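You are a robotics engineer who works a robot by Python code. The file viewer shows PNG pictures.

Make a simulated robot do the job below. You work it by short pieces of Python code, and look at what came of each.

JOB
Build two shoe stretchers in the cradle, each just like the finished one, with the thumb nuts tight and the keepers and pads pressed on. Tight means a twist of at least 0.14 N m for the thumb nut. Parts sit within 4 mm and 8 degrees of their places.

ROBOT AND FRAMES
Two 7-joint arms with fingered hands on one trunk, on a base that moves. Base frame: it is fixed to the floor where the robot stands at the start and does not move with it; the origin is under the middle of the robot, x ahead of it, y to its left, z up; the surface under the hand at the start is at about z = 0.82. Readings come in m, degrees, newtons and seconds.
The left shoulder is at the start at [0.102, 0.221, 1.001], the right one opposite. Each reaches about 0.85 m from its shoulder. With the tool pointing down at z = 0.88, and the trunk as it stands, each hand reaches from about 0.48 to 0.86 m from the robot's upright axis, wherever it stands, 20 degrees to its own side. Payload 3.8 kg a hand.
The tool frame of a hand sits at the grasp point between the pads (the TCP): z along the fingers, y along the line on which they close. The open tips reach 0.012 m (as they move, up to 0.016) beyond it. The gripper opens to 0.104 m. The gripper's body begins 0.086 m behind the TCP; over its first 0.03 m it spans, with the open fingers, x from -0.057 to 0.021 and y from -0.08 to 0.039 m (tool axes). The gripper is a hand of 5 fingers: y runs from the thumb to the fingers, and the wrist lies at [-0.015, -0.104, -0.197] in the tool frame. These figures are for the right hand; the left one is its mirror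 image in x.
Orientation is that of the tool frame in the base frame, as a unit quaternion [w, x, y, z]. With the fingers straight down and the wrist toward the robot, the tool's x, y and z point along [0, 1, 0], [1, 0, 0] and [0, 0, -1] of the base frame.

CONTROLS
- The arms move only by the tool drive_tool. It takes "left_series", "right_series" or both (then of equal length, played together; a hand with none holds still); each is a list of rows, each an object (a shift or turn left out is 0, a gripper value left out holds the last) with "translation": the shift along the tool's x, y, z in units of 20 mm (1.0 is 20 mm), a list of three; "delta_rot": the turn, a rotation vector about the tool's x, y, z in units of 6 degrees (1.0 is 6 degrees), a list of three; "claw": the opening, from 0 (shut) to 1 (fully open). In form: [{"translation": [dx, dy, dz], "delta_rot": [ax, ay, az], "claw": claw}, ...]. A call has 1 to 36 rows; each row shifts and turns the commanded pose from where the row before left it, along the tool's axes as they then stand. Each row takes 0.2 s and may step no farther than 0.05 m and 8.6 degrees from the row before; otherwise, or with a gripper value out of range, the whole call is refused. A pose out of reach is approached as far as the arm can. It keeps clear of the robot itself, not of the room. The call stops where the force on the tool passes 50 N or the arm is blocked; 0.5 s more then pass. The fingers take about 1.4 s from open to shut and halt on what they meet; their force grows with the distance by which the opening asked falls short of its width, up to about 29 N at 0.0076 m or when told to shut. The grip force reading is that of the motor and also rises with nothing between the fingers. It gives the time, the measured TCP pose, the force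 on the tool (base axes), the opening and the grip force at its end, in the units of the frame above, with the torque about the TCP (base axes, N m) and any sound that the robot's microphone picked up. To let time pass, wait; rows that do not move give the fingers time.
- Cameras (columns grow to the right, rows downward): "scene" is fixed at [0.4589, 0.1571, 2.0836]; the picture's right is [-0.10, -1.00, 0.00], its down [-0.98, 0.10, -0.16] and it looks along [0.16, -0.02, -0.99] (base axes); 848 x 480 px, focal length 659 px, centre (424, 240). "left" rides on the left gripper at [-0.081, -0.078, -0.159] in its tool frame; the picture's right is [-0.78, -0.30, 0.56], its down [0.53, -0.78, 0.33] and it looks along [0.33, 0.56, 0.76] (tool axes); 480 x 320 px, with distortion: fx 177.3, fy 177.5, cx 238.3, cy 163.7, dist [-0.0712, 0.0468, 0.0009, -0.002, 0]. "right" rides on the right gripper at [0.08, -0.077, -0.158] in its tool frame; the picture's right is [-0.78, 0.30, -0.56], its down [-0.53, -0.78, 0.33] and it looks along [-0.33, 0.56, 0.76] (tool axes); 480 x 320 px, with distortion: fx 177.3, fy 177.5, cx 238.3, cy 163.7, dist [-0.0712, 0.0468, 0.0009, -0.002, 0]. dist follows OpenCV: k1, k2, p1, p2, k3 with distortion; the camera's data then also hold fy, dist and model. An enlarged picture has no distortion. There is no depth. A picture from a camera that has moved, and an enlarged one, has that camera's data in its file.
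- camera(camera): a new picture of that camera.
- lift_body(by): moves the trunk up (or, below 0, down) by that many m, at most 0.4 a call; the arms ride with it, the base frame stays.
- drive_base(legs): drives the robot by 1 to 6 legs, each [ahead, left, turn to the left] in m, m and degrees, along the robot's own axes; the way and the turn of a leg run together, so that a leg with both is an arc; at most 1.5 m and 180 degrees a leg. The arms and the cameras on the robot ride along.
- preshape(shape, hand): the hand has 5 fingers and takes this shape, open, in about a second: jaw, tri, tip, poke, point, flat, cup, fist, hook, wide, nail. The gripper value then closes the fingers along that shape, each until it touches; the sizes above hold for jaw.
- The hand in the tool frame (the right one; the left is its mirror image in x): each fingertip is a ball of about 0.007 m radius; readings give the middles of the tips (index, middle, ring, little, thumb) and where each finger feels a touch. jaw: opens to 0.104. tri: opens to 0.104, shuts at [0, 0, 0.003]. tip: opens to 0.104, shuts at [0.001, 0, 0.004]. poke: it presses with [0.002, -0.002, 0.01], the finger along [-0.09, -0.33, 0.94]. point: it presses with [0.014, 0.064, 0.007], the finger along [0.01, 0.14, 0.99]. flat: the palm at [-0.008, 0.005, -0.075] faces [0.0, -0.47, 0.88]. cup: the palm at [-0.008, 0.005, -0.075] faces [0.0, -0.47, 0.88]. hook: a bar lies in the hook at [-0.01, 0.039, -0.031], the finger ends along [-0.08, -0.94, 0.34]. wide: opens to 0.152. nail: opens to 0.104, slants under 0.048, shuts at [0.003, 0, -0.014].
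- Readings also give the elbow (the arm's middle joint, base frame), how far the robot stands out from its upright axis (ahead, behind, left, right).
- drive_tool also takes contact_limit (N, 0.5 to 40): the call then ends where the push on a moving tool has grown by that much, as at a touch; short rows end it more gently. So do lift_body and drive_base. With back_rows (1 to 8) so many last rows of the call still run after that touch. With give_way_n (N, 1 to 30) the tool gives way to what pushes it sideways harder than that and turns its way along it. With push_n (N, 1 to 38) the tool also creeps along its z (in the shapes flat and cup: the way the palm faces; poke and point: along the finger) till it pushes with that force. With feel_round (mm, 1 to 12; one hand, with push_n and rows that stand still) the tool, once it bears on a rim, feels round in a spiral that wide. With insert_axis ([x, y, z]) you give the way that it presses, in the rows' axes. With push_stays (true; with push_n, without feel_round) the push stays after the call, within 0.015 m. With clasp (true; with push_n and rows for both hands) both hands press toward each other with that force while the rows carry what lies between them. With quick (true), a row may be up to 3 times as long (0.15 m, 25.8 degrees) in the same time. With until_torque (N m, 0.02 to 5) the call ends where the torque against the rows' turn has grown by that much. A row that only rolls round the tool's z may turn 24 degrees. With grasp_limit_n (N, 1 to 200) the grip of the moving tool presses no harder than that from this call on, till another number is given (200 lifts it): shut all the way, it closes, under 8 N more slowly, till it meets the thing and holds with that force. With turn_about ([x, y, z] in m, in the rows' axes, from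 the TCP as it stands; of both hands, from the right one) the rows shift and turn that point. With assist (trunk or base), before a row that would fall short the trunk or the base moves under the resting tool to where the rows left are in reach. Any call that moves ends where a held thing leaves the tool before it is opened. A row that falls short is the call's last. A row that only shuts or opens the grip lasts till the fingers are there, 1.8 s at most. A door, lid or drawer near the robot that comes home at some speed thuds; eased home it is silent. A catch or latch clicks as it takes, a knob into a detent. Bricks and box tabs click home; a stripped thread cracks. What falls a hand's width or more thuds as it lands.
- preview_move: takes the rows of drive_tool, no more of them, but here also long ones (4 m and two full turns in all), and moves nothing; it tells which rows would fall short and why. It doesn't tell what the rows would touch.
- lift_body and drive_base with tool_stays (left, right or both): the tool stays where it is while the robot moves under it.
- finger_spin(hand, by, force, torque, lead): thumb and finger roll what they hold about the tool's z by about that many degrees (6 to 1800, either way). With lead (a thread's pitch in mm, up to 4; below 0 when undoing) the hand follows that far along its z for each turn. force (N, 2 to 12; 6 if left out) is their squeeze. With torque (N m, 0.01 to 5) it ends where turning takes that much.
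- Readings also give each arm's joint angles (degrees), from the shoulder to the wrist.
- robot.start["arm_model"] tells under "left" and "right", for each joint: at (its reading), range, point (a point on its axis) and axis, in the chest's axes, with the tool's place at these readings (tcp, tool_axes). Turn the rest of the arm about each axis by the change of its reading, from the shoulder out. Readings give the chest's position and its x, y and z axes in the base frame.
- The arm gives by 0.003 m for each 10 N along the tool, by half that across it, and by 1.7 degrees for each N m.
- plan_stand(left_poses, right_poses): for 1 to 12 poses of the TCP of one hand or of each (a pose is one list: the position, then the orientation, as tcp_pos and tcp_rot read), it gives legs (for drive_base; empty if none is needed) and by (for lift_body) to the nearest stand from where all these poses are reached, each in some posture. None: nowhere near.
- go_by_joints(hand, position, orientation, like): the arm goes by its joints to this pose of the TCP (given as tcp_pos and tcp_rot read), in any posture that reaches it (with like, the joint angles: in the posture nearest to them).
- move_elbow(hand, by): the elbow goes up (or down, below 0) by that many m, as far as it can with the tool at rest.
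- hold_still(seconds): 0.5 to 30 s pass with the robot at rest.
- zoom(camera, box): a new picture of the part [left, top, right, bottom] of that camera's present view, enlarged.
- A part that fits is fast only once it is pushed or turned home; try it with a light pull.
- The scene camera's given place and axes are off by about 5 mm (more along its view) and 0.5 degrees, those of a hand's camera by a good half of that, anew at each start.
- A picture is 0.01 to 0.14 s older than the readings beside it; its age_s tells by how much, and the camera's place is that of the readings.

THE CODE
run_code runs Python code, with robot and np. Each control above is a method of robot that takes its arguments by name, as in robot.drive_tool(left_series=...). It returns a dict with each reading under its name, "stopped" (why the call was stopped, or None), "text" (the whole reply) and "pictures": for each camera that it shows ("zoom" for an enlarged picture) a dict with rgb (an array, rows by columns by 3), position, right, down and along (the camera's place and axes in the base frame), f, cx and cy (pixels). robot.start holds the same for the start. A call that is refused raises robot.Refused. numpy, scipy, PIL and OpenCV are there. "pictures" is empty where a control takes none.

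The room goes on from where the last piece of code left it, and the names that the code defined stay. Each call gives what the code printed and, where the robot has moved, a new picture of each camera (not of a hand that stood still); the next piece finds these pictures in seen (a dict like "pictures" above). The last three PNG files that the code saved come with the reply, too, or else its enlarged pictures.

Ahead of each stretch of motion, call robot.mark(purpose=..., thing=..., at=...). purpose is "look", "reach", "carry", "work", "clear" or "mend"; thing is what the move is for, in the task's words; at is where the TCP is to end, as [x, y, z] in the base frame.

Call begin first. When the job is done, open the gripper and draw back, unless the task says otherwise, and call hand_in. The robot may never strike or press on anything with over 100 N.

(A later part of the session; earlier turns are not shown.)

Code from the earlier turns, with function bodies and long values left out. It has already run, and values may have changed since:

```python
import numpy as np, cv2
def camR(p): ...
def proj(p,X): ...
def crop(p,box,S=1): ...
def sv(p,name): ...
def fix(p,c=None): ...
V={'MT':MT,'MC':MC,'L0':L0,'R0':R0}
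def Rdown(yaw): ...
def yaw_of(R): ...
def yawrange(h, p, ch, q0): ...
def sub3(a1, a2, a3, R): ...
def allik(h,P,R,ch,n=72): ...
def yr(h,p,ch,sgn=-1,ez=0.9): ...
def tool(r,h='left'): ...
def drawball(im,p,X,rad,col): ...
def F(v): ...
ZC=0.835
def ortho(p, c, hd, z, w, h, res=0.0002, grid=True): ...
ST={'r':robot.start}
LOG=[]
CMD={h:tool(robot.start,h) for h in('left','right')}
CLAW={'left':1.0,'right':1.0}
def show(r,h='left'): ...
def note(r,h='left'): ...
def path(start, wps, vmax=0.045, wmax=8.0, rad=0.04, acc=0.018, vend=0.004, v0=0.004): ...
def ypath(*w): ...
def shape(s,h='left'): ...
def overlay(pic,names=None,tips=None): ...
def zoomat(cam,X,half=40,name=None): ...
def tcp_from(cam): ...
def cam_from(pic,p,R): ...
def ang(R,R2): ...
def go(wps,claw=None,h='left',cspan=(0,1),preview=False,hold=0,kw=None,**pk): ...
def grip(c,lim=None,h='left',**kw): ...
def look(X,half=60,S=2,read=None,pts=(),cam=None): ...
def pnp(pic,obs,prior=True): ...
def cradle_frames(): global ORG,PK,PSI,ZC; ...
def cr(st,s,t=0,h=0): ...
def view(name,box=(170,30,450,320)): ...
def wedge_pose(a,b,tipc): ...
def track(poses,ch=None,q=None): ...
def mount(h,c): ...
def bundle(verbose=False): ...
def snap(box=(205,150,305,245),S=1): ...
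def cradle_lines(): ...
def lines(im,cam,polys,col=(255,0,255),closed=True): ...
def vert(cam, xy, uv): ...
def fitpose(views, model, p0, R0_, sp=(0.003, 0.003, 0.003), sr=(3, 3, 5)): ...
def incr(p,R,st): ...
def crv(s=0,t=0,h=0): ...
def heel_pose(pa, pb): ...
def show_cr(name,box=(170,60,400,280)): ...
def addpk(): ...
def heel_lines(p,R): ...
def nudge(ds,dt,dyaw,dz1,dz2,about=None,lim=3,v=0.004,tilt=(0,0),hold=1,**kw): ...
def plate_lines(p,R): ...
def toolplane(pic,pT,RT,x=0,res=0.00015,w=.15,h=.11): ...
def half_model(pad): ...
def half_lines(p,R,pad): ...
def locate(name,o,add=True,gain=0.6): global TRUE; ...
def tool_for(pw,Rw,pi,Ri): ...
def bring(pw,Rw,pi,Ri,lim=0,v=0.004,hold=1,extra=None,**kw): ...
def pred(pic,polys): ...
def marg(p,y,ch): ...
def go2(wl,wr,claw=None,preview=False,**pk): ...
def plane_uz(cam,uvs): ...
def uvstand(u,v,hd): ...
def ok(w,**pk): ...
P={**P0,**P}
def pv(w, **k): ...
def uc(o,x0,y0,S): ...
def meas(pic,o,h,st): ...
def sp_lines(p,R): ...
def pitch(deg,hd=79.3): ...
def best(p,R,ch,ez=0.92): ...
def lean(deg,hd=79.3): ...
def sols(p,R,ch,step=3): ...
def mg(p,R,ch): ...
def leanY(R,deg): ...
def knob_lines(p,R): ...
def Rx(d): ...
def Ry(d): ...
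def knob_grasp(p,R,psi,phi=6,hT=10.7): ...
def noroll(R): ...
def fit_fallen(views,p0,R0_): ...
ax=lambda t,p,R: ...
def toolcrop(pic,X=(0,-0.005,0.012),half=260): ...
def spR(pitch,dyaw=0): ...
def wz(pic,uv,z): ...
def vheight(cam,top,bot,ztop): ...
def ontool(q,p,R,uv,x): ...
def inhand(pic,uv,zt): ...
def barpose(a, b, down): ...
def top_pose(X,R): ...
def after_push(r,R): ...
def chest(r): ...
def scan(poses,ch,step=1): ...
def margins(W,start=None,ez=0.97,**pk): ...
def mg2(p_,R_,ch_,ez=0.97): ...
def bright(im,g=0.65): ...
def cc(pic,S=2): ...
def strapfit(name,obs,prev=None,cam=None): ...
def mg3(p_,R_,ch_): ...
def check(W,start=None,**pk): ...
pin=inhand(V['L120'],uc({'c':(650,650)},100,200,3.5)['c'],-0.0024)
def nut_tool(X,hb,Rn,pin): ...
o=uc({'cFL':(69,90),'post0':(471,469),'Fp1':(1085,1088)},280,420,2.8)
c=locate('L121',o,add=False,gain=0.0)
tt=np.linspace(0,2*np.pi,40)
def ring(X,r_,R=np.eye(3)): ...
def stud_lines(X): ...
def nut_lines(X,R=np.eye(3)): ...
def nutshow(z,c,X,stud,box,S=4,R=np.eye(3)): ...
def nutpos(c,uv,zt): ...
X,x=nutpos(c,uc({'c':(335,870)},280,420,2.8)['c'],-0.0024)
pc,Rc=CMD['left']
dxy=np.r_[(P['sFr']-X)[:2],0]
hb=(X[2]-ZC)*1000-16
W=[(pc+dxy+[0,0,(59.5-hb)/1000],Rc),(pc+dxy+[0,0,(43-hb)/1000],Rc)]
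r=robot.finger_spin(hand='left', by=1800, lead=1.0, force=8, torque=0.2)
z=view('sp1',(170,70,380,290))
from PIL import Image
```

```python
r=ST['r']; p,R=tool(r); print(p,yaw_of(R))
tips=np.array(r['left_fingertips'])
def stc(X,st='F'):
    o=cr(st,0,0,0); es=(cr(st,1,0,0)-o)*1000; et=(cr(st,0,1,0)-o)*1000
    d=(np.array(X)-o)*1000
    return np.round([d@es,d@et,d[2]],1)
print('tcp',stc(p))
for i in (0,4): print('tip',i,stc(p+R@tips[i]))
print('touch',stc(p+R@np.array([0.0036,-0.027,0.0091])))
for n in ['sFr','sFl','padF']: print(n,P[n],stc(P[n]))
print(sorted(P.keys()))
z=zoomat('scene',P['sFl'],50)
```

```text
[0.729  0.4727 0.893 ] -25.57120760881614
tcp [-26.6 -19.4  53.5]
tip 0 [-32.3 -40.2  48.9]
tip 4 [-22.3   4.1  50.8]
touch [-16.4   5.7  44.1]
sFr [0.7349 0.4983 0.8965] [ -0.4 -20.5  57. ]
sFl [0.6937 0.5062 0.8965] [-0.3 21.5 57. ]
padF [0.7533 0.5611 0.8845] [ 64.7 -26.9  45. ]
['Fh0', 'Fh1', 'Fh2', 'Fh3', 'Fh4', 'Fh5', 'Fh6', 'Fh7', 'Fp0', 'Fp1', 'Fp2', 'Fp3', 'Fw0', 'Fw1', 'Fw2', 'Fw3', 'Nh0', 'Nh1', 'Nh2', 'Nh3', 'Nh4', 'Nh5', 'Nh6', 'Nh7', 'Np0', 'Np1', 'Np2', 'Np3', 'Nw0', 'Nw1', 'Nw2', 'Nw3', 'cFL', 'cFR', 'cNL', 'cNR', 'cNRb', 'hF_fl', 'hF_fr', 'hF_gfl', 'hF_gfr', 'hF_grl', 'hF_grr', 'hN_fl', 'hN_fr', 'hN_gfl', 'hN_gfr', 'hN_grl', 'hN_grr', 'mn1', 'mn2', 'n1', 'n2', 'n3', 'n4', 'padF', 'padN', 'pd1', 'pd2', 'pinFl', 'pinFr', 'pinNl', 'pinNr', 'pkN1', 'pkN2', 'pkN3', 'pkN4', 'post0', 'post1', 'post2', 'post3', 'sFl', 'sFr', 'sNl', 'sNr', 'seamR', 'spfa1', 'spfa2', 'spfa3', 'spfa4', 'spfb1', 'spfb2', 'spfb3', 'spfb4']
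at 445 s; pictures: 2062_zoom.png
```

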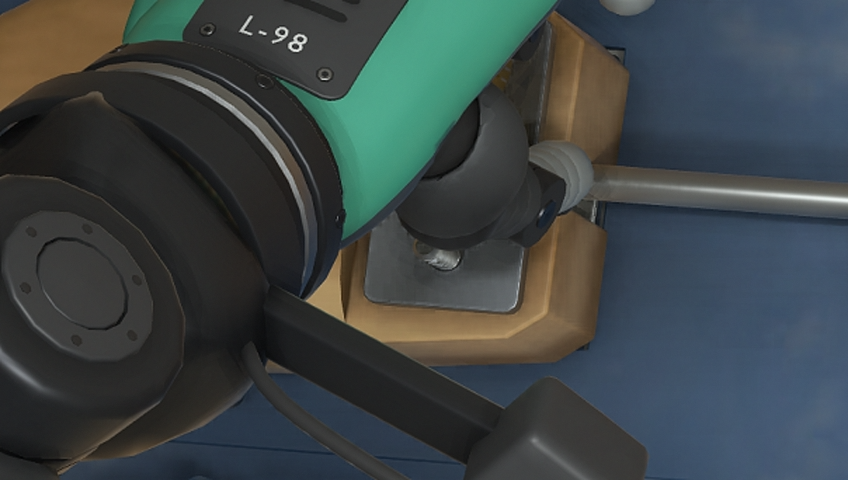

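```python
r=ST['r']; ch=chest(r)
p,R=tool(r)
after_push(r,Rdown(yaw_of(R))); CLAW['left']=0.0287/0.104
print(CMD['left'][0],ang(R,CMD['left'][1]))
for n in ['sFr','sFl','sNr','sNl']:
    ms=[]
    for y in range(-60,121,15):
        Q,E,m=allik('left',np.r_[P[n][:2],0.896],Rdown(y),ch,180); k=(Q[:,5]<0)&(E[:,2]>1.05)&(E[:,2]<1.27)
        ms.append((y,int(m[k].max()) if k.any() else -1))
    print(n,ms)
print([ (j['range']) for j in robot.start['arm_model']['left']['joints']] if 'joints' in robot.start['arm_model']['left'] else robot.start['arm_model']['left'])
print(pin)
z=zoomat('scene',P['mn1'],30)
```

```text
[0.7291 0.4737 0.8922] [-1.2392  0.0319 -0.005 ]
sFr [(-60, -1), (-45, 17), (-30, 44), (-15, 56), (0, 55), (15, 54), (30, 51), (45, 53), (60, 47), (75, 39), (90, 40), (105, 42), (120, 21)]
sFl [(-60, 14), (-45, 43), (-30, 47), (-15, 48), (0, 45), (15, 43), (30, 44), (45, 45), (60, 49), (75, 45), (90, 38), (105, 37), (120, 40)]
sNr [(-60, 31), (-45, 36), (-30, 35), (-15, 37), (0, 40), (15, 42), (30, 39), (45, 36), (60, 34), (75, 38), (90, 39), (105, 37), (120, 34)]
sNl [(-60, 34), (-45, 34), (-30, 37), (-15, 38), (0, 39), (15, 40), (30, 36), (45, 34), (60, 34), (75, 33), (90, 35), (105, 35), (120, 34)]
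{'at': [117.16, 38.59, -47.68, 99.49, 69.95, -115.17, 48.02], 'range': [[-66.0, 170.0], [-23.0, 147.0], [-147.0, 147.0], [2.0, 144.0], [-164.0, 164.0], [-115.0, 115.0], [-172.0, 172.0]], 'point': [[0.0396, 0.1521, 0.0002], [0.0396, 0.2211, 0.0002], [0.1005, 0.2758, 0.0314], [0.2457, 0.3862, 0.1284], [0.2651, 0.3309, 0.2203], [0.2621, 0.1809, 0.3853], [0.3077, 0.1809, 0.3545]], 'axis': [[0.0, -1.0, 0.0], [-0.4567, 0.0, 0.8896], [-0.6953, -0.6238, -0.357], [0.7113, -0.5262, -0.466], [0.0132, 0.6729, -0.7397], [-0.4164, -0.6688, -0.6159], [-0.8284, -0.0001, 0.5601]], 'slides': [False, False, False, False, False, False, False], 'tcp': [0.4249, 0.1659, 0.2326], 'tool_axes': [[-0.0001, 1.0, 0.0], [0.9459, 0.0001, 0.3245], [0.3245, 0.0, -0.9459]]}
[-0.0005 -0.0004 -0.0024]
at 445 s; pictures: 2064_zoom.png
```

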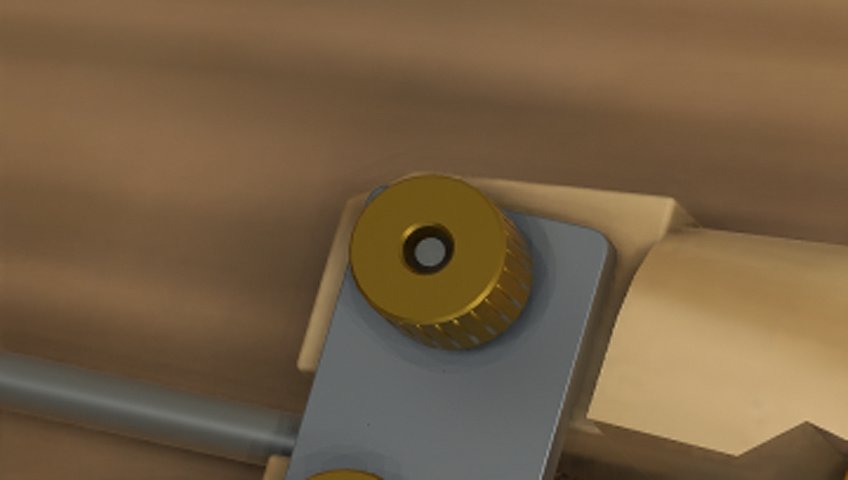

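```python
W=[(cr('F',-28,-19.4,73),Rdown(-15)),(cr('F',-1.5,-20.5,75),Rdown(35))]
if check(W)>10 and ok(W):
    robot.mark(purpose='mend', thing='thumb nut', at=list(map(float,W[-1][0])))
    r=go(W,claw=0.31,cspan=(0.3,1))
    z=view('sp2',(170,70,380,290))
    Image.fromarray(overlay(dict(z,rgb=bright(z['rgb'])),['sFr','sFl','padF','pinFl','pinFr','post0','post1','post2','post3'],tips=r)).save('a.png')
```

```text
margins [54, 53, 53, 52, 52, 52, 51, 50, 49, 50] lowest elbow 0.975
10 rows: every row is in reach
t=447.9 stop=None p=[0.734  0.5002 0.9108] yaw=35.13 tilt=0.73 F=[-0.8, 0.9, 0.1] M=[-0.05, 0.01, 0.01] w=0.0325 g=0.0
   q | [53.8, 97.5, -65.3, 78.0, 68.2, -48.4, 56.1] | elbow | [0.3219, 0.4533, 1.1953] | left joints allow a turn about the tool's z of: [80.0, -80.0] | stops so far: 1
   rows 10 err mm [-0.6818  2.9864 -3.7302] deg [-0.6708 -0.2964  0.1284]
at 448 s; pictures: scene, left, a.png
```

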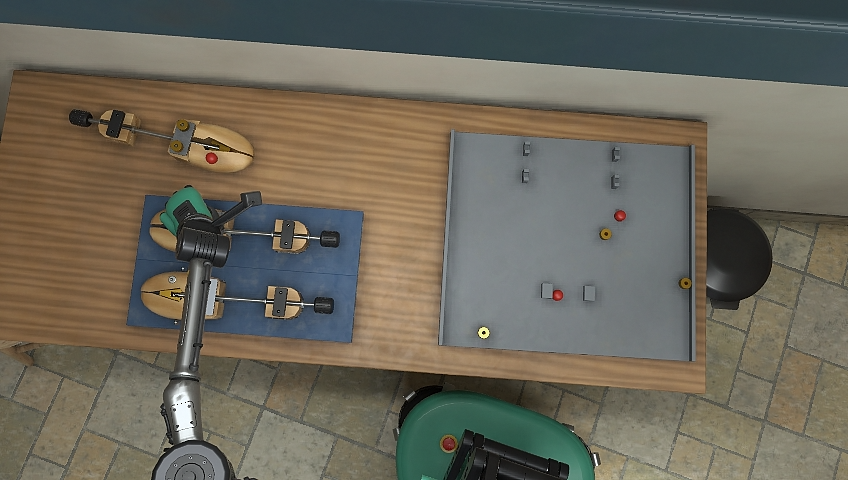

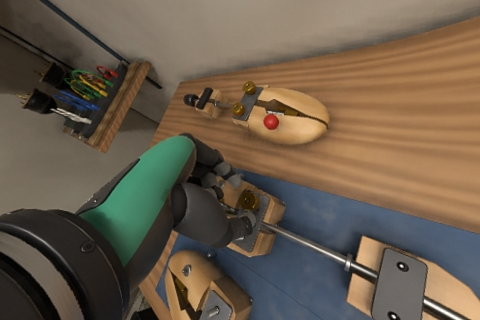

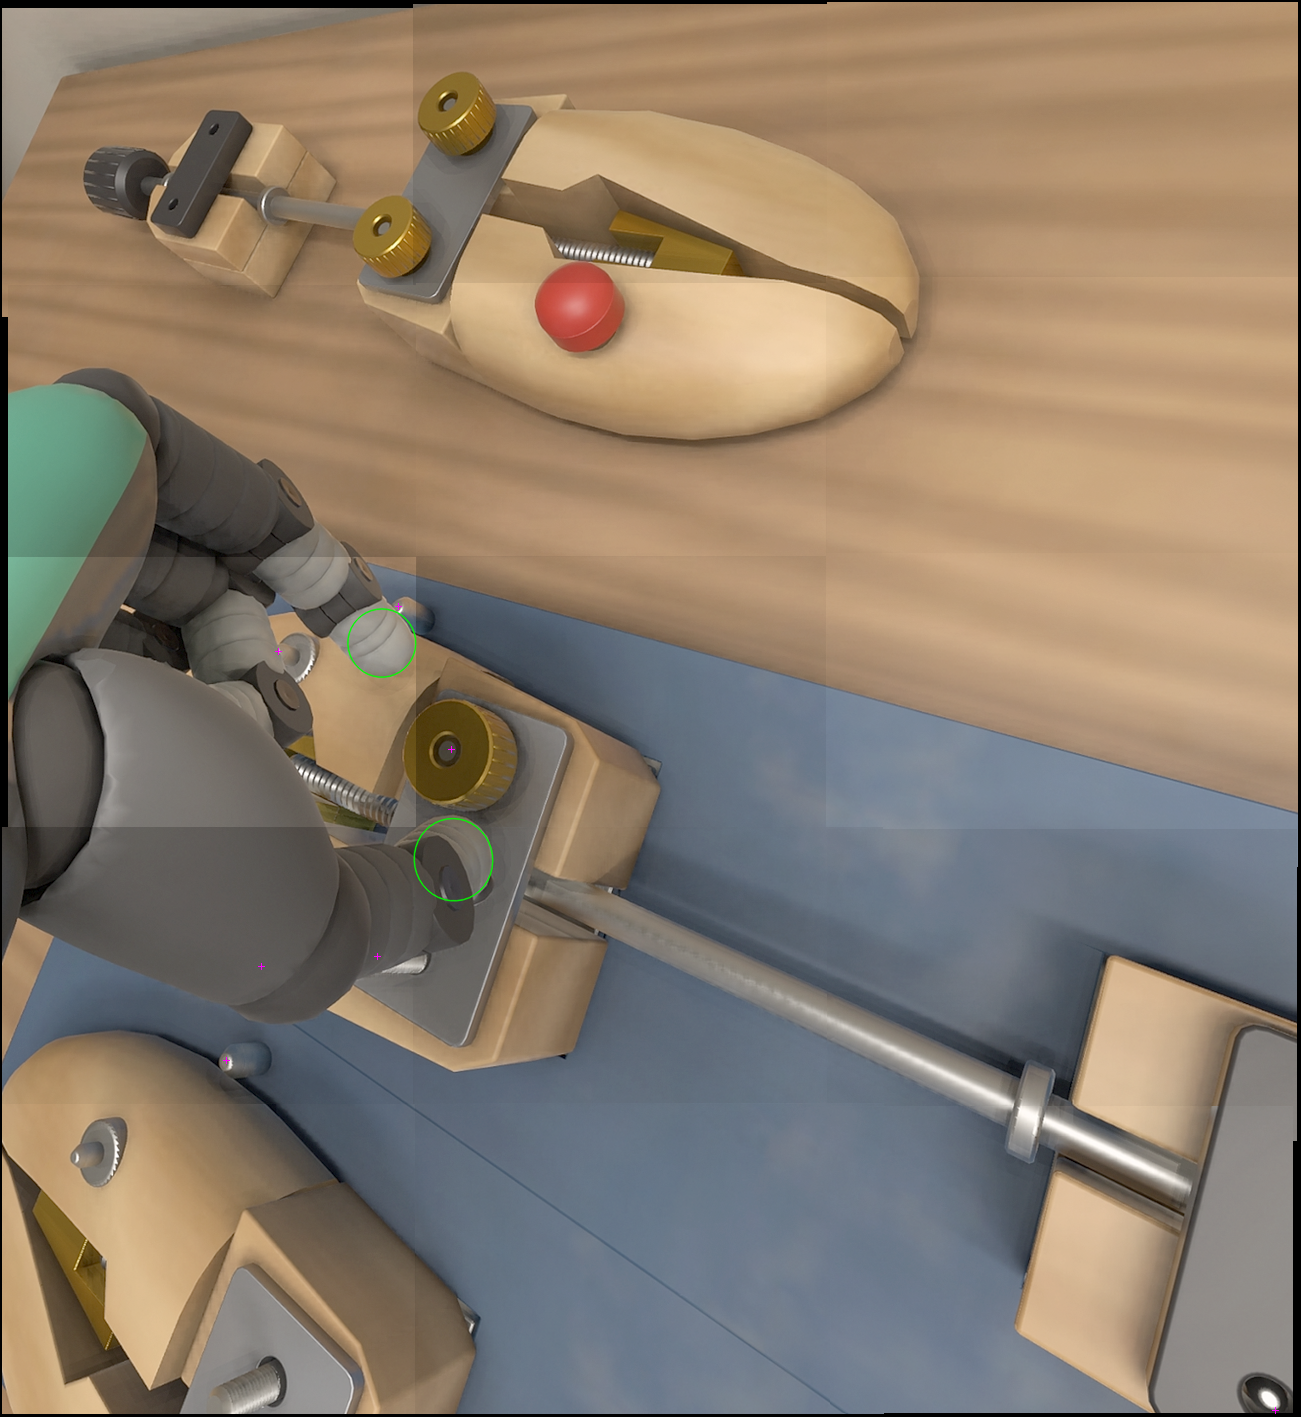

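```python
z=V['sp2']
q=fix(z)
for n in ['post0','post1','post2','post3','padF','padN','pinFl','pinFr','sFr']: print(n,np.round(proj(q,P[n]),1))
c=locate('sp2',{ [n for n in ['post0','post1','post2','post3'] if np.linalg.norm(proj(q,P[n])-[400,606])<20][0]:(401,606), [n for n in ['post0','post1','post2','post3'] if np.linalg.norm(proj(q,P[n])-[227,1061])<20][0]:(227,1062),'sFr':(450,751),'pinFr':(1270,1397) } if False else {[n for n in ['post0','post1','post2','post3'] if np.linalg.norm(proj(q,P[n])-[400,606])<20][0]:(401,606), [n for n in ['post0','post1','post2','post3'] if np.linalg.norm(proj(q,P[n])-[227,1061])<20][0]:(227,1062),'sFr':(450,751),'padN':(75,1157),'mn1':(449,103),'mn2':(383,226)},add=False,gain=0)
print(stc(TRUE[0]),yaw_of(TRUE[1]))
im=nutshow(z,c,np.r_[P['sFr'][:2],ZC+0.0577],['sFr'],(350,660,590,860),S=5)
im2=bright(crop(z,(330,170,450,290),8)['rgb'])
Image.fromarray(im).save('a.png'); Image.fromarray(im2).save('b.png'); Image.fromarray(bright(crop(z,(390,680,540,830),7)['rgb'])).save('c.png')
```

```text
post0 [398.3 607. ]
post1 [261.8 966.1]
post2 [ 226.2 1060.5]
post3 [  67.6 1479.5]
padF [278.3 652. ]
padN [  72.7 1157.2]
pinFl [1275.3 1410.9]
pinFr [1332.6 1132.7]
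sFr [451.9 749.8]
pnp res [-1.3, 2.5, 0.6, -1.1, 2.9, 0.1, -0.6, 0.0, 0.1, -0.7, -1.0, 0.1] d [ 0.0993 -0.1225 -0.6402] [ 0.0721 -0.1081 -0.0599]
  vision tcp [0.7339 0.501  0.9104] yaw 35.10 minus cmd [-0.7457  3.7816 -4.0928] [-0.5278 -0.26    0.0966] minus reading [-0.0639  0.7952 -0.3626]
[  2.1 -19.1  70.9] 35.096156266920694
at 448 s; pictures: a.png, b.png, c.png
```

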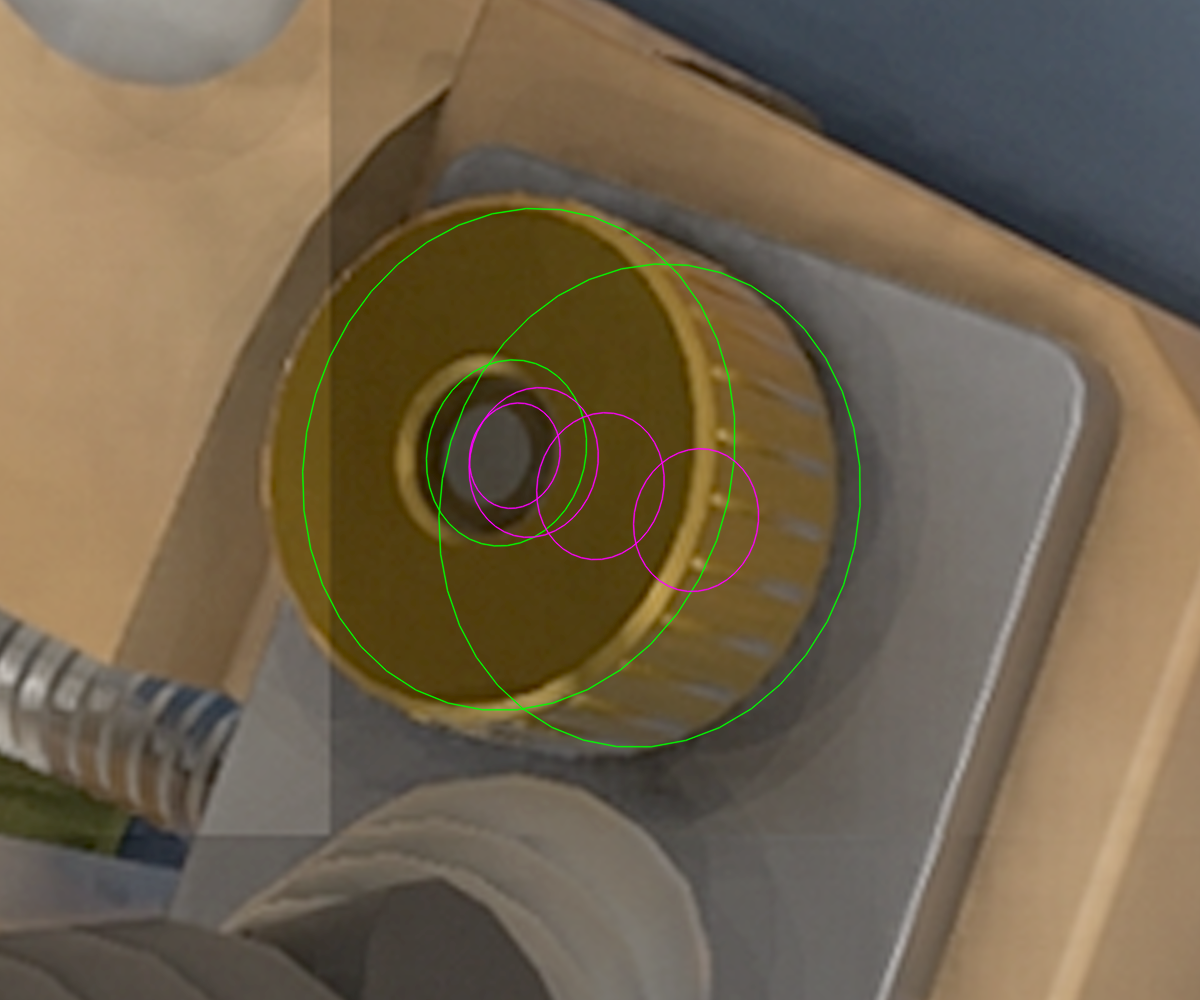

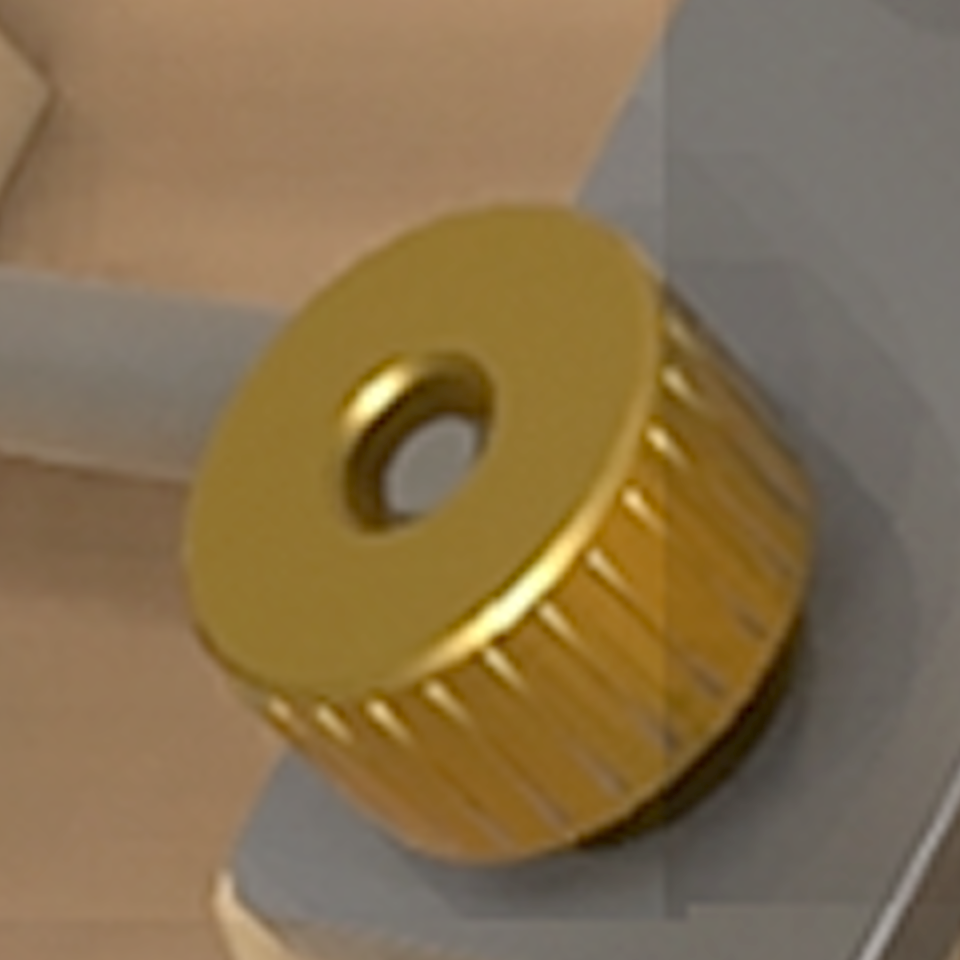

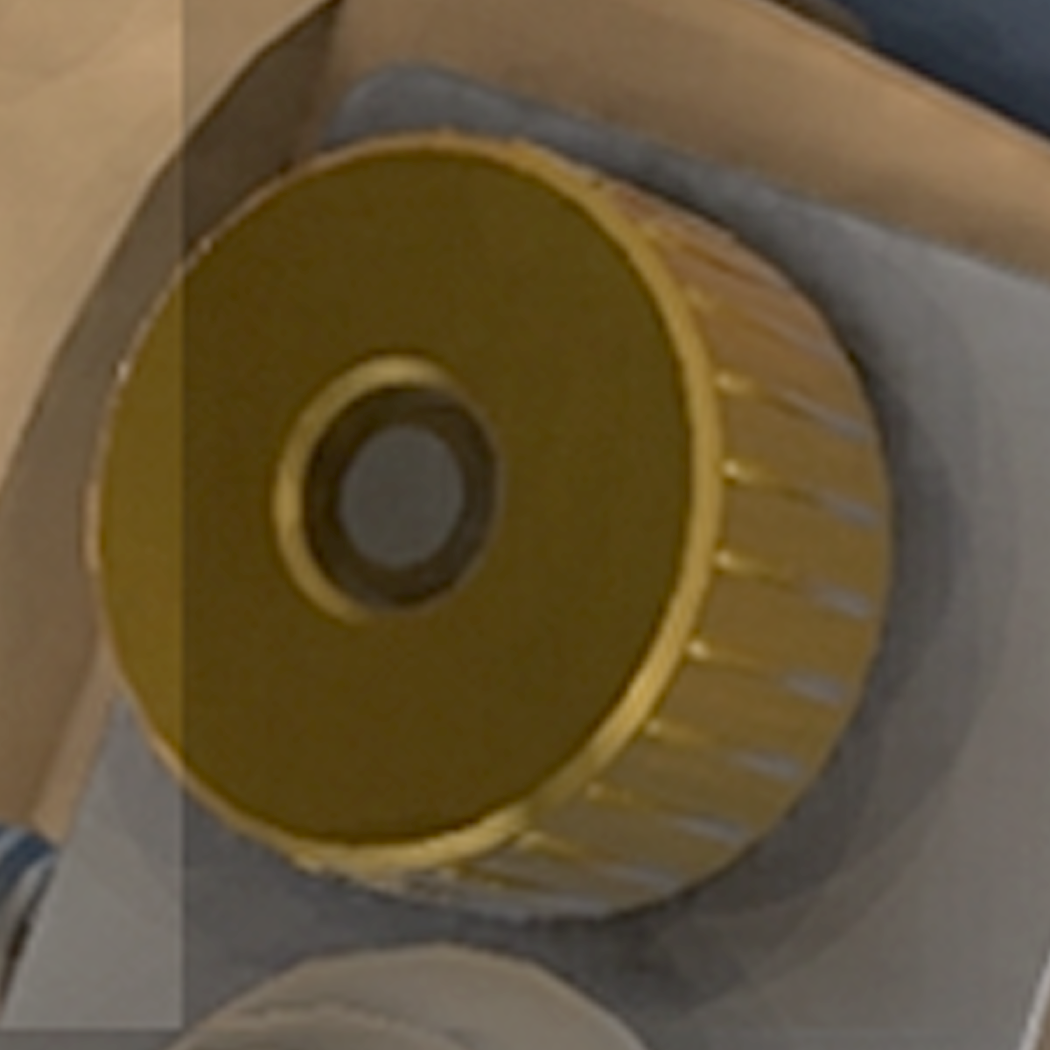

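```python
X=wz(dict(c,cam='fit'),(445.4,749.4),ZC+0.0578) if False else None
p_,R_=tcp_from(c); d=camR(c).T@np.array([(445.4-c['cx'])/c['f'],(749.4-c['cy'])/c['f'],1]); X=c['position']+d*(ZC+0.0578-c['position'][2])/d[2]
print('nut',X,stc(X))
P['nFr']=X
CMD['left']=(TRUE[0].copy(),TRUE[1].copy())
Rn=Rdown(35)
tg=np.r_[X[:2],ZC+0.056]-Rn@np.array([0.0004,0,0])
robot.mark(purpose='mend', thing='thumb nut', at=list(map(float,tg)))
r=go([(tg,Rn)],claw=0.28,kw=dict(contact_limit=4),vmax=0.01)
r=robot.drive_tool(left_series=[{'claw':0.0},{},{},{}],grasp_limit_n=24); CLAW['left']=0; note(r); print(r['text'].split('right_tcp_pos')[0])
```

```text
nut [0.7349 0.4996 0.8973] [  0.9 -20.3  57.8]
t=449.0 stop=None p=[0.7366 0.4991 0.8956] yaw=34.97 tilt=0.80 F=[0.0, 0.6, 0.5] M=[-0.03, 0.0, 0.01] w=0.0282 g=0.0
   q | [53.0, 96.0, -65.9, 76.9, 67.6, -47.5, 56.8] | elbow | [0.3277, 0.4553, 1.1882] | left joints allow a turn about the tool's z of: [70.0, -80.0] | stops so far: 1
   rows 2 err mm [ 1.4741 -0.1857  0.0698] deg [-0.7114  0.3703 -0.0261]
t=450.9 stop=None p=[0.7364 0.4992 0.8955] yaw=34.82 tilt=0.70 F=[-0.2, -0.4, -0.1] M=[0.03, -0.01, -0.06] w=0.0126 g=24.5
   q | [52.9, 96.1, -66.0, 77.0, 67.5, -47.5, 56.8] | elbow | [0.3277, 0.4553, 1.1882] | left_mean force: [-0.01, -0.18, -0.15] | left_touch: [[0.0001, 0.0094, 0.0041], -, -, -, [0.0007, -0.0095, 0.0026]] | right_mean force: [-0.1, 0.17, -0.1] | left joints allow a turn about the tool's z of: [70.0, -80.0] | stops so far: 1
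clock: 450.9
left_tcp_pos: [0.7364, 0.4992, 0.8955]
left_tcp_rot: [-0.001, 0.463, 0.886, -0.006]
left_force: [-0.2, -0.4, -0.1]
left_mean force: [-0.01, -0.18, -0.15]
left_moment: [0.03, -0.01, -0.06]
left_gripper_width: 0.0126
left_grasp_force: 24.5
left_shape: tip
left_fingertips: [[-0.0011, 0.0141, 0.0044], [0.0083, -0.0028, -0.0572], [0.0242, -0.0051, -0.0639], [0.0379, -0.0055, -0.07], [0.0014, -0.0156, 0.0023]]
left_touch: [[0.0001, 0.0094, 0.0041], -, -, -, [0.0007, -0.0095, 0.0026]]
left_joint angles: [52.9, 96.1, -66.0, 77.0, 67.5, -47.5, 56.8]
left_elbow: [0.3277, 0.4553, 1.1882]
at 451 s; pictures: scene, left
```

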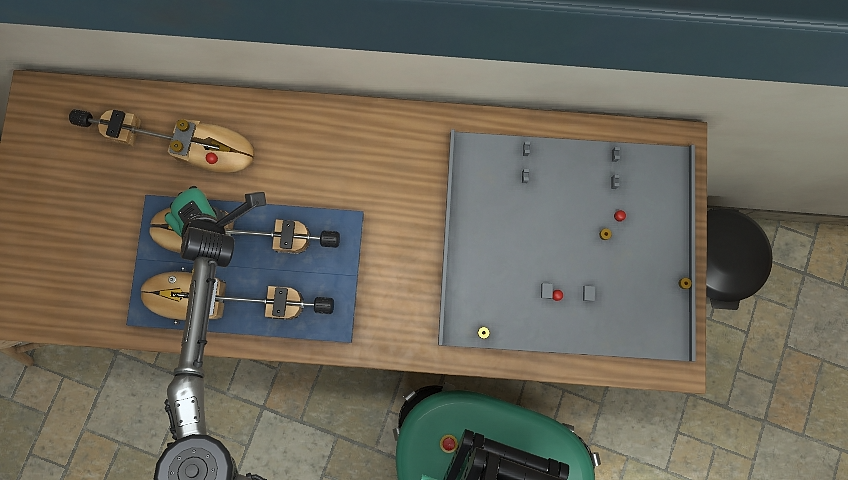

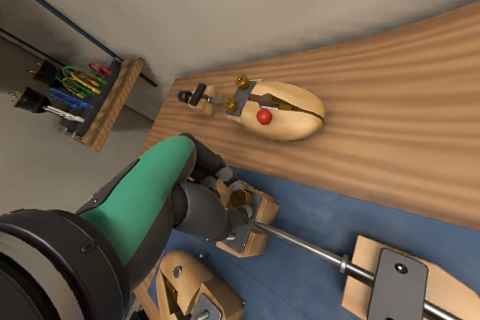

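```python
robot.mark(purpose='work', thing='thumb nut', at=list(map(float,tg)))
r=robot.drive_tool(left_series=[{'delta_rot':[0,0,0.25]}]*30, until_torque=0.22)
note(r); print(r['text'].split('right_tcp_pos')[0]); print(r['text'].split('stops so far')[1])
```

```text
t=458.2 stop=None p=[0.7365 0.4994 0.8954] yaw=-9.90 tilt=0.51 F=[-1.7, 0.1, -0.2] M=[0.03, -0.03, 0.2] w=0.013 g=23.9
   q | [58.0, 95.0, -72.9, 62.1, 121.8, -39.3, -30.0] | elbow | [0.3291, 0.4522, 1.1804] | left_touch: [[-0.0016, 0.0098, 0.0046], -, -, -, [-0.0007, -0.0103, 0.0029]] | left joints allow a turn about the tool's z of: [30.0, -130.0] | stops so far: 1
clock: 458.2
left_tcp_pos: [0.7365, 0.4994, 0.8954]
left_tcp_rot: [0.002, 0.765, 0.643, -0.004]
left_force: [-1.7, 0.1, -0.2]
left_moment: [0.03, -0.03, 0.2]
left_gripper_width: 0.013
left_grasp_force: 23.9
left_shape: tip
left_fingertips: [[-0.0011, 0.0141, 0.0044], [0.0079, -0.0019, -0.0576], [0.0262, -0.0042, -0.0653], [0.0379, -0.0055, -0.07], [-0.0008, -0.0152, 0.0036]]
left_touch: [[-0.0016, 0.0098, 0.0046], -, -, -, [-0.0007, -0.0103, 0.0029]]
left_joint angles: [58.0, 95.0, -72.9, 62.1, 121.8, -39.3, -30.0]
left_elbow: [0.3291, 0.4522, 1.1804]

: 1
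at 458 s; pictures: scene, left
```

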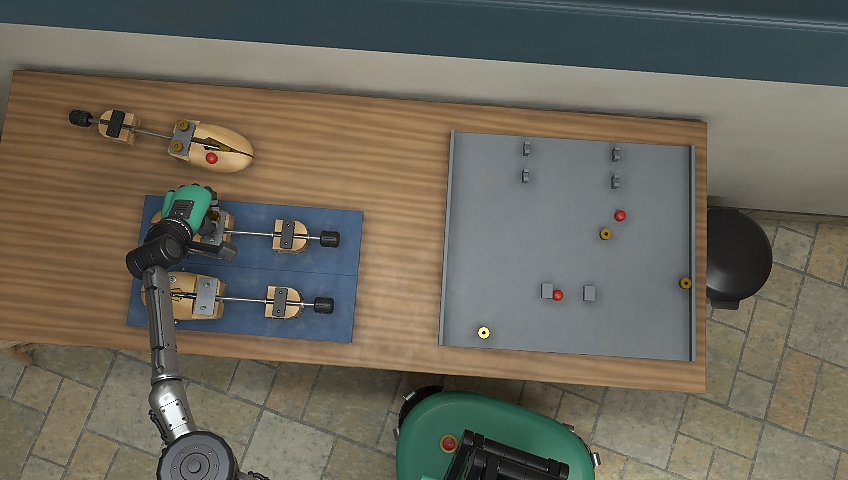

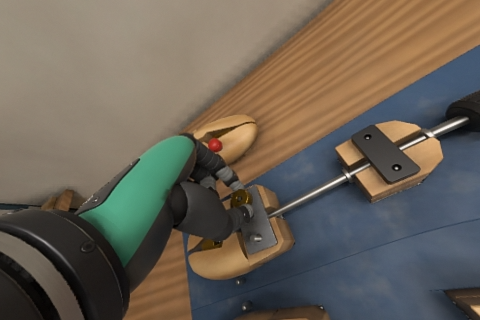

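```python
r=robot.hold_still(seconds=0.5); note(r); print(r['text'].split('right_tcp_pos')[0])
z=view('sp3',(190,150,300,260))
Image.fromarray(bright(z['rgb'])).resize((1300,int(1300*z['rgb'].shape[0]/z['rgb'].shape[1])),Image.BICUBIC).save('a.png')
Ms=np.array([l['left_moment'] for l in LOG if 'left_touch' not in l]); print(Ms.mean(0),Ms.std(0),len(Ms))
print([ (l['clock'],l['left_moment'][2]) for l in LOG[-30:]])
```

```text
t=458.7 stop=None p=[0.7364 0.4994 0.8954] yaw=-9.82 tilt=0.36 F=[-0.6, 0.2, 0.6] M=[0.0, -0.03, 0.15] w=0.013 g=24.0
   q | [57.9, 95.0, -72.8, 62.2, 121.6, -39.2, -30.0] | elbow | [0.3291, 0.4522, 1.1804] | left_mean force: [-1.05, -0.95, -0.22] | left_touch: [[-0.0008, 0.0103, 0.0043], -, -, -, [-0.0014, -0.0104, 0.0028]] | right_mean force: [0.26, -0.1, 0.12] | stops so far: 1
clock: 458.7
left_tcp_pos: [0.7364, 0.4994, 0.8954]
left_tcp_rot: [0.001, 0.765, 0.644, -0.003]
left_force: [-0.6, 0.2, 0.6]
left_mean force: [-1.05, -0.95, -0.22]
left_moment: [0.0, -0.03, 0.15]
left_gripper_width: 0.013
left_grasp_force: 24.0
left_shape: tip
left_fingertips: [[-0.0011, 0.0141, 0.0044], [0.0079, -0.0019, -0.0576], [0.0262, -0.0042, -0.0653], [0.0379, -0.0055, -0.07], [-0.0005, -0.0135, 0.0031]]
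left_touch: [[-0.0008, 0.0103, 0.0043], -, -, -, [-0.0014, -0.0104, 0.0028]]
left_joint angles: [57.9, 95.0, -72.8, 62.2, 121.6, -39.2, -30.0]
left_elbow: [0.3291, 0.4522, 1.1804]

[-0.0054 -0.0007 -0.0001] [0.0202 0.0296 0.0169] 76
[(325.6, -0.01), (326.7, -0.01), (328.6, -0.01), (329.8, -0.02), (332.3, 0.01), (335.4, 0.02), (336.5, -0.01), (338.8, 0.01), (340.0, 0.04), (345.5, -0.02), (346.7, -0.01), (348.0, -0.02), (349.4, -0.01), (355.3, 0.0), (356.4, -0.01), (357.8, -0.01), (359.1, 0.02), (360.3, 0.0), (361.2, -0.05), (365.2, 0.0), (366.5, 0.01), (368.6, -0.04), (373.2, 0.0), (375.2, 0.02), (445.2, 0.2), (447.9, 0.01), (449.0, 0.01), (450.9, -0.06), (458.2, 0.2), (458.7, 0.15)]
at 459 s; pictures: scene, a.png
```

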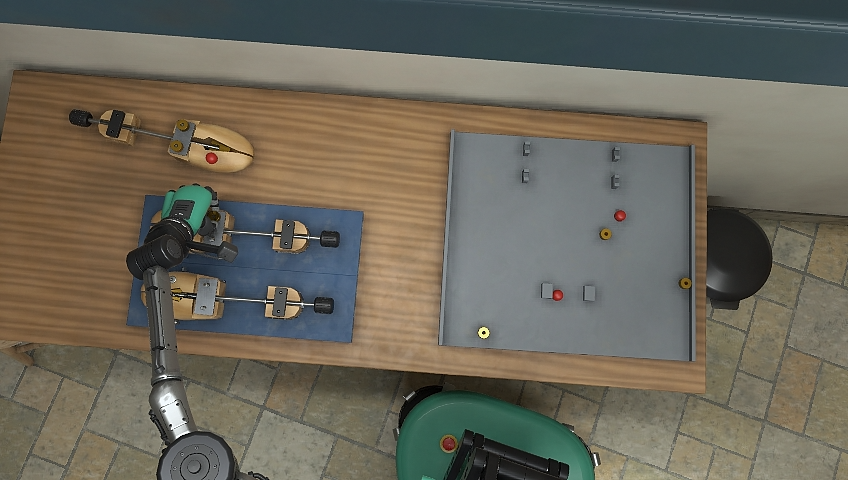

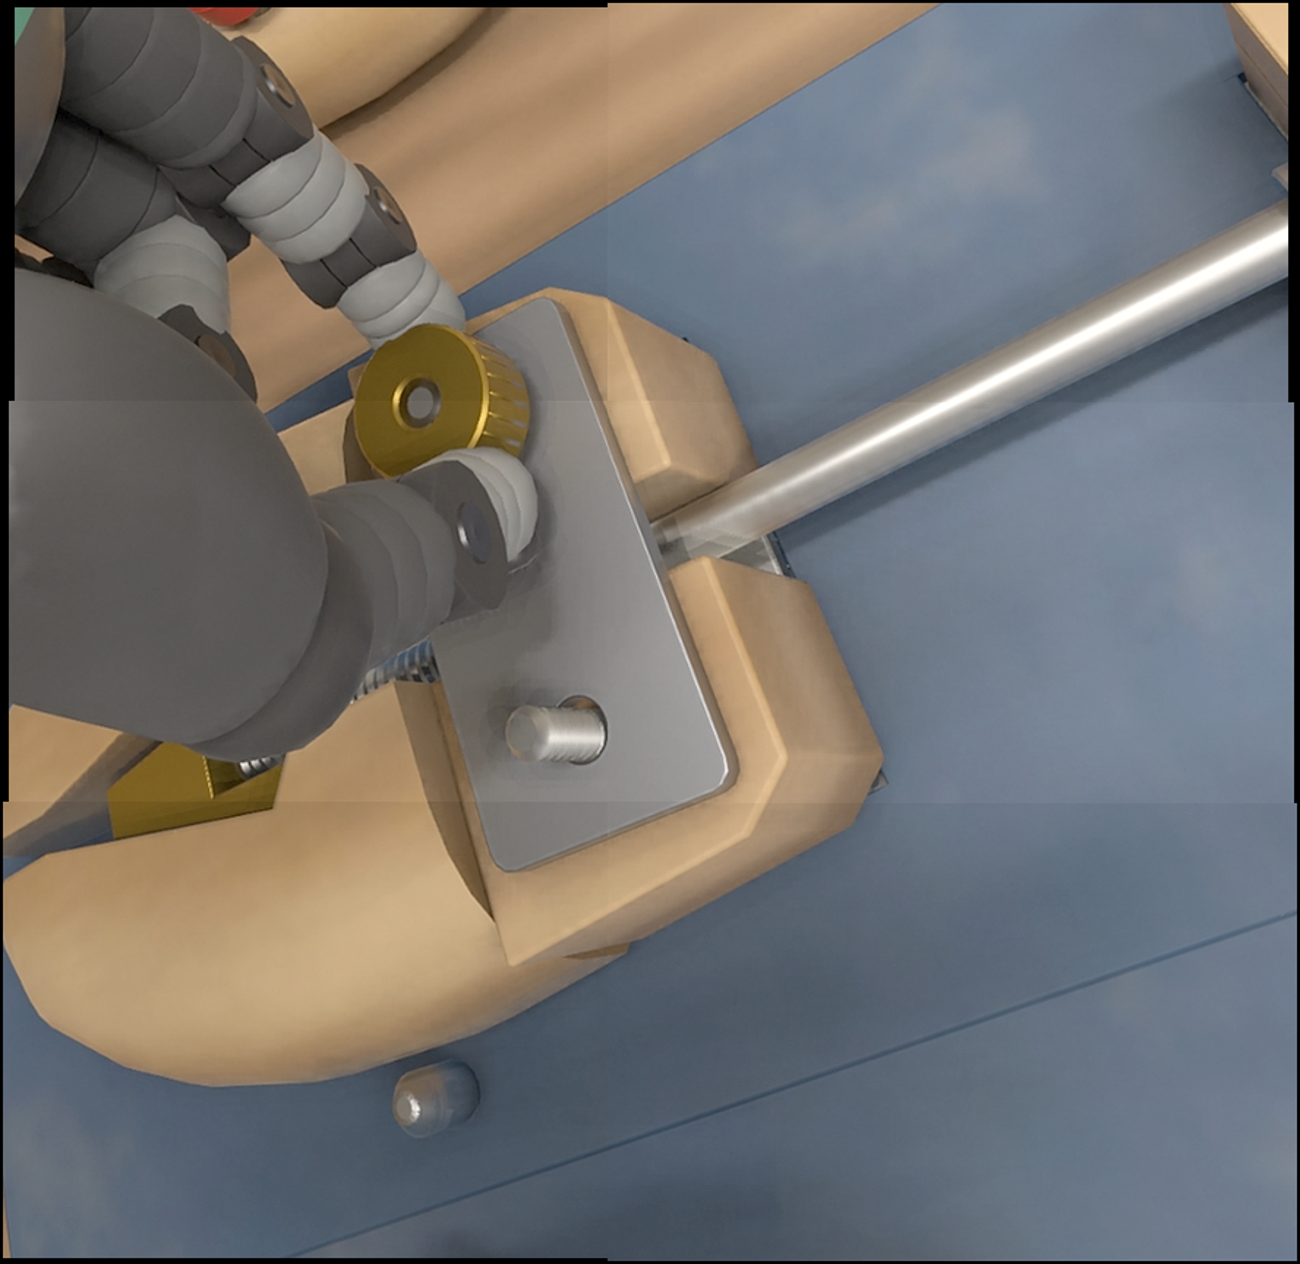

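```python
r=robot.drive_tool(left_series=[{'delta_rot':[0,0,0.25]}]*12, until_torque=0.1, grasp_limit_n=200)
note(r); print(r['text'].split('right_tcp_pos')[0]); print(r['text'].split('stops so far')[1])
z=view('sp4',(190,150,300,260))
a=bright(crop(V['sp3'],(230,200,400,370),5)['rgb']); b=bright(crop(V['sp4'],(230,200,400,370),5)['rgb'])
Image.fromarray(np.hstack([a,b])).save('a.png')
```

```text
t=461.4 stop=None p=[0.7364 0.4996 0.8956] yaw=-27.90 tilt=0.26 F=[-2.5, -3.0, -0.3] M=[-0.03, -0.03, 0.21] w=0.0122 g=28.9
   q | [60.3, 88.3, -71.4, 47.5, 133.4, -53.5, -59.2] | elbow | [0.3533, 0.4375, 1.1663] | left_touch: [[-0.0012, 0.0097, 0.0041], -, -, -, [0.0003, -0.0098, 0.0031]] | left joints allow a turn about the tool's z of: [10.0, -150.0] | stops so far: 1
clock: 461.4
left_tcp_pos: [0.7364, 0.4996, 0.8956]
left_tcp_rot: [0.001, 0.857, 0.516, -0.002]
left_force: [-2.5, -3.0, -0.3]
left_moment: [-0.03, -0.03, 0.21]
left_gripper_width: 0.0122
left_grasp_force: 28.9
left_shape: tip
left_fingertips: [[-0.0011, 0.0141, 0.0044], [0.0079, -0.0019, -0.0576], [0.0262, -0.0042, -0.0653], [0.0379, -0.0055, -0.07], [-0.0004, -0.0143, 0.0027]]
left_touch: [[-0.0012, 0.0097, 0.0041], -, -, -, [0.0003, -0.0098, 0.0031]]
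left_joint angles: [60.3, 88.3, -71.4, 47.5, 133.4, -53.5, -59.2]
left_elbow: [0.3533, 0.4375, 1.1663]

: 1
at 461 s; pictures: scene, left, a.png
```

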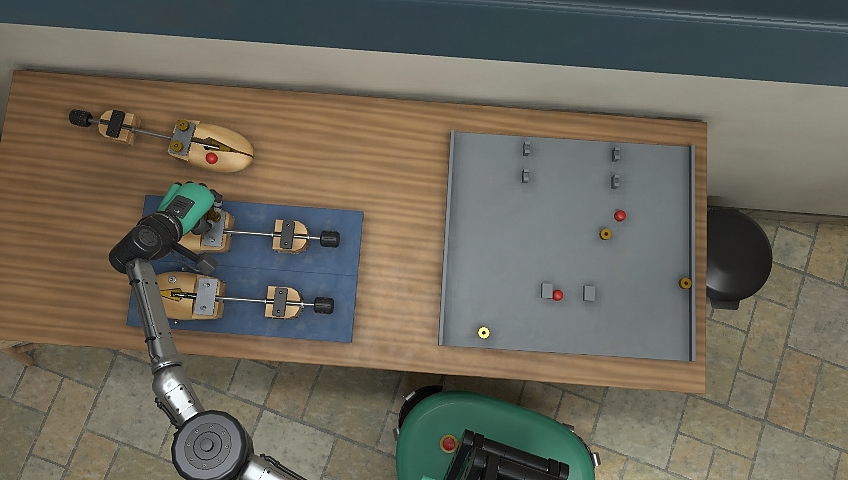

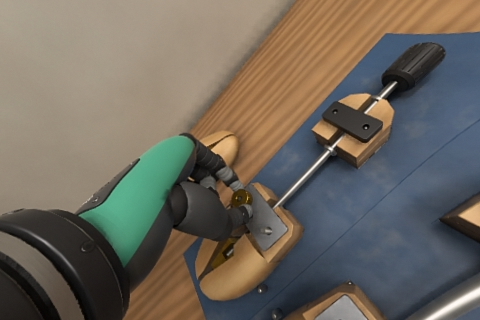

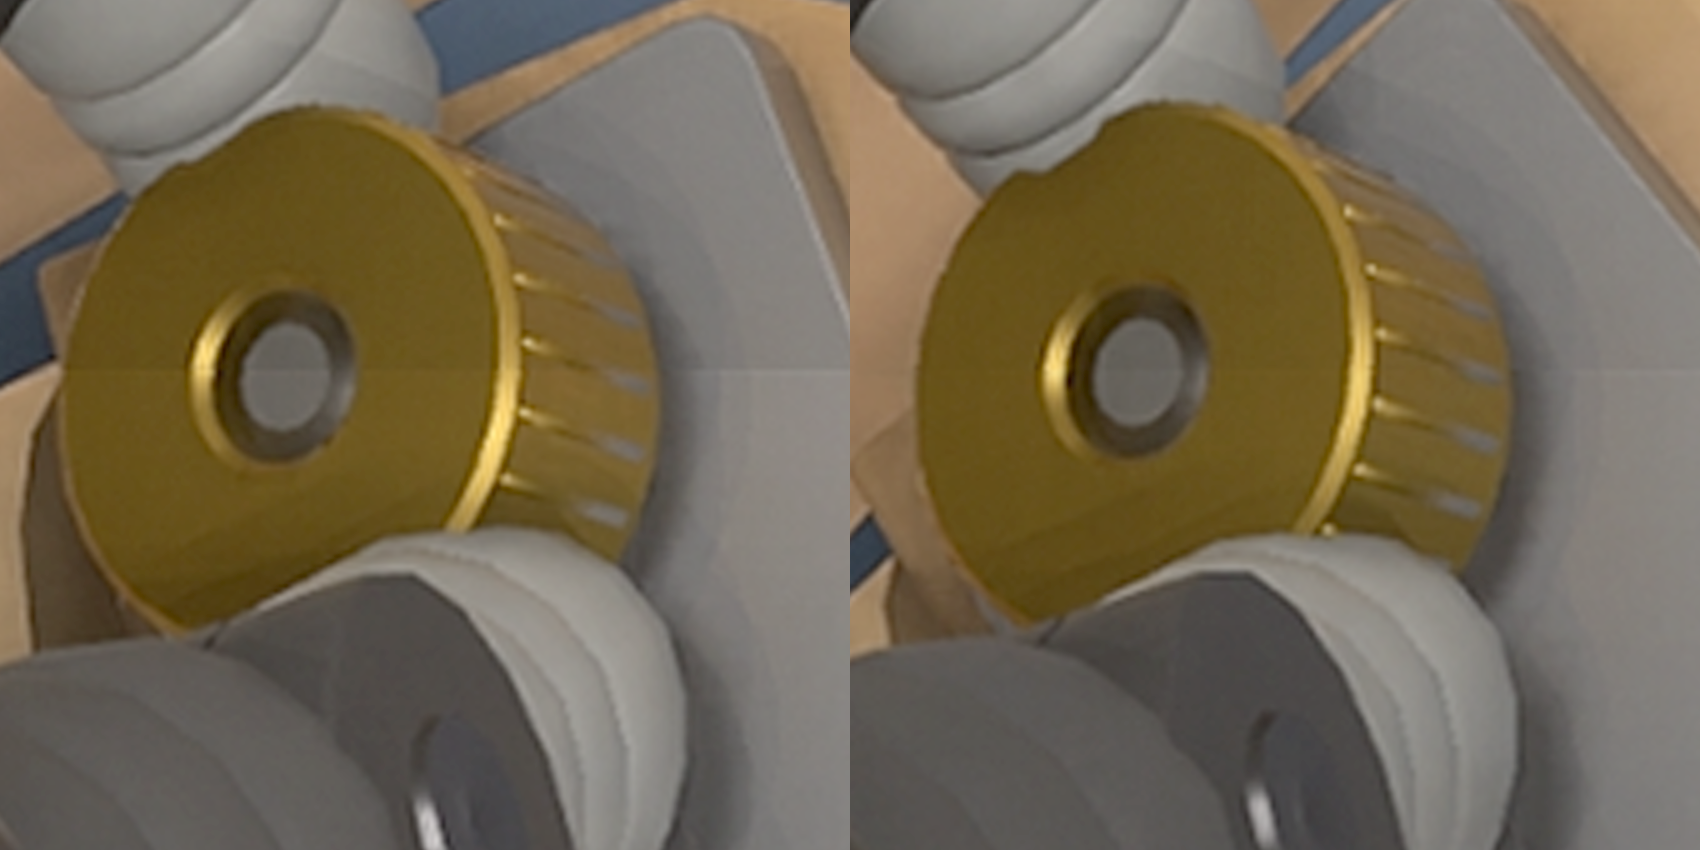

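```python
r=ST['r']; ch=chest(r)
p0,R0_=CMD['left']; CMD['left']=(p0,Rdown(35-45-18))
print(CMD['left'][0],tool(r)[0],ang(tool(r)[1],CMD['left'][1]))
def hover_nut(X,yaw,z=0.868):
    Rn=Rdown(yaw); return (np.r_[X[:2],z]-Rn@np.array([-0.0003,-0.0005,0]),Rn)
H=hover_nut(P['n3'],5)
up=(CMD['left'][0]+[0,0,0.05],Rdown(-24))
W=[up,(np.r_[0.66,-0.17,0.945],Rdown(3)),(H[0]+[0,0,0.035],H[1]),H]
print(check(W), ok(W))
```

```text
[0.7351 0.4993 0.8955] [0.7364 0.4996 0.8956] [-0.2162  0.1374  0.1043]
margins [47, 52, 50, 49, 49, 49, 43, 38, 35, 32, 32, 32, 34, 38, 40, 39, 38, 37, 35, 34, 34] lowest elbow 0.925
21 rows: every row is in reach
32 True
at 461 s; pictures: scene
```

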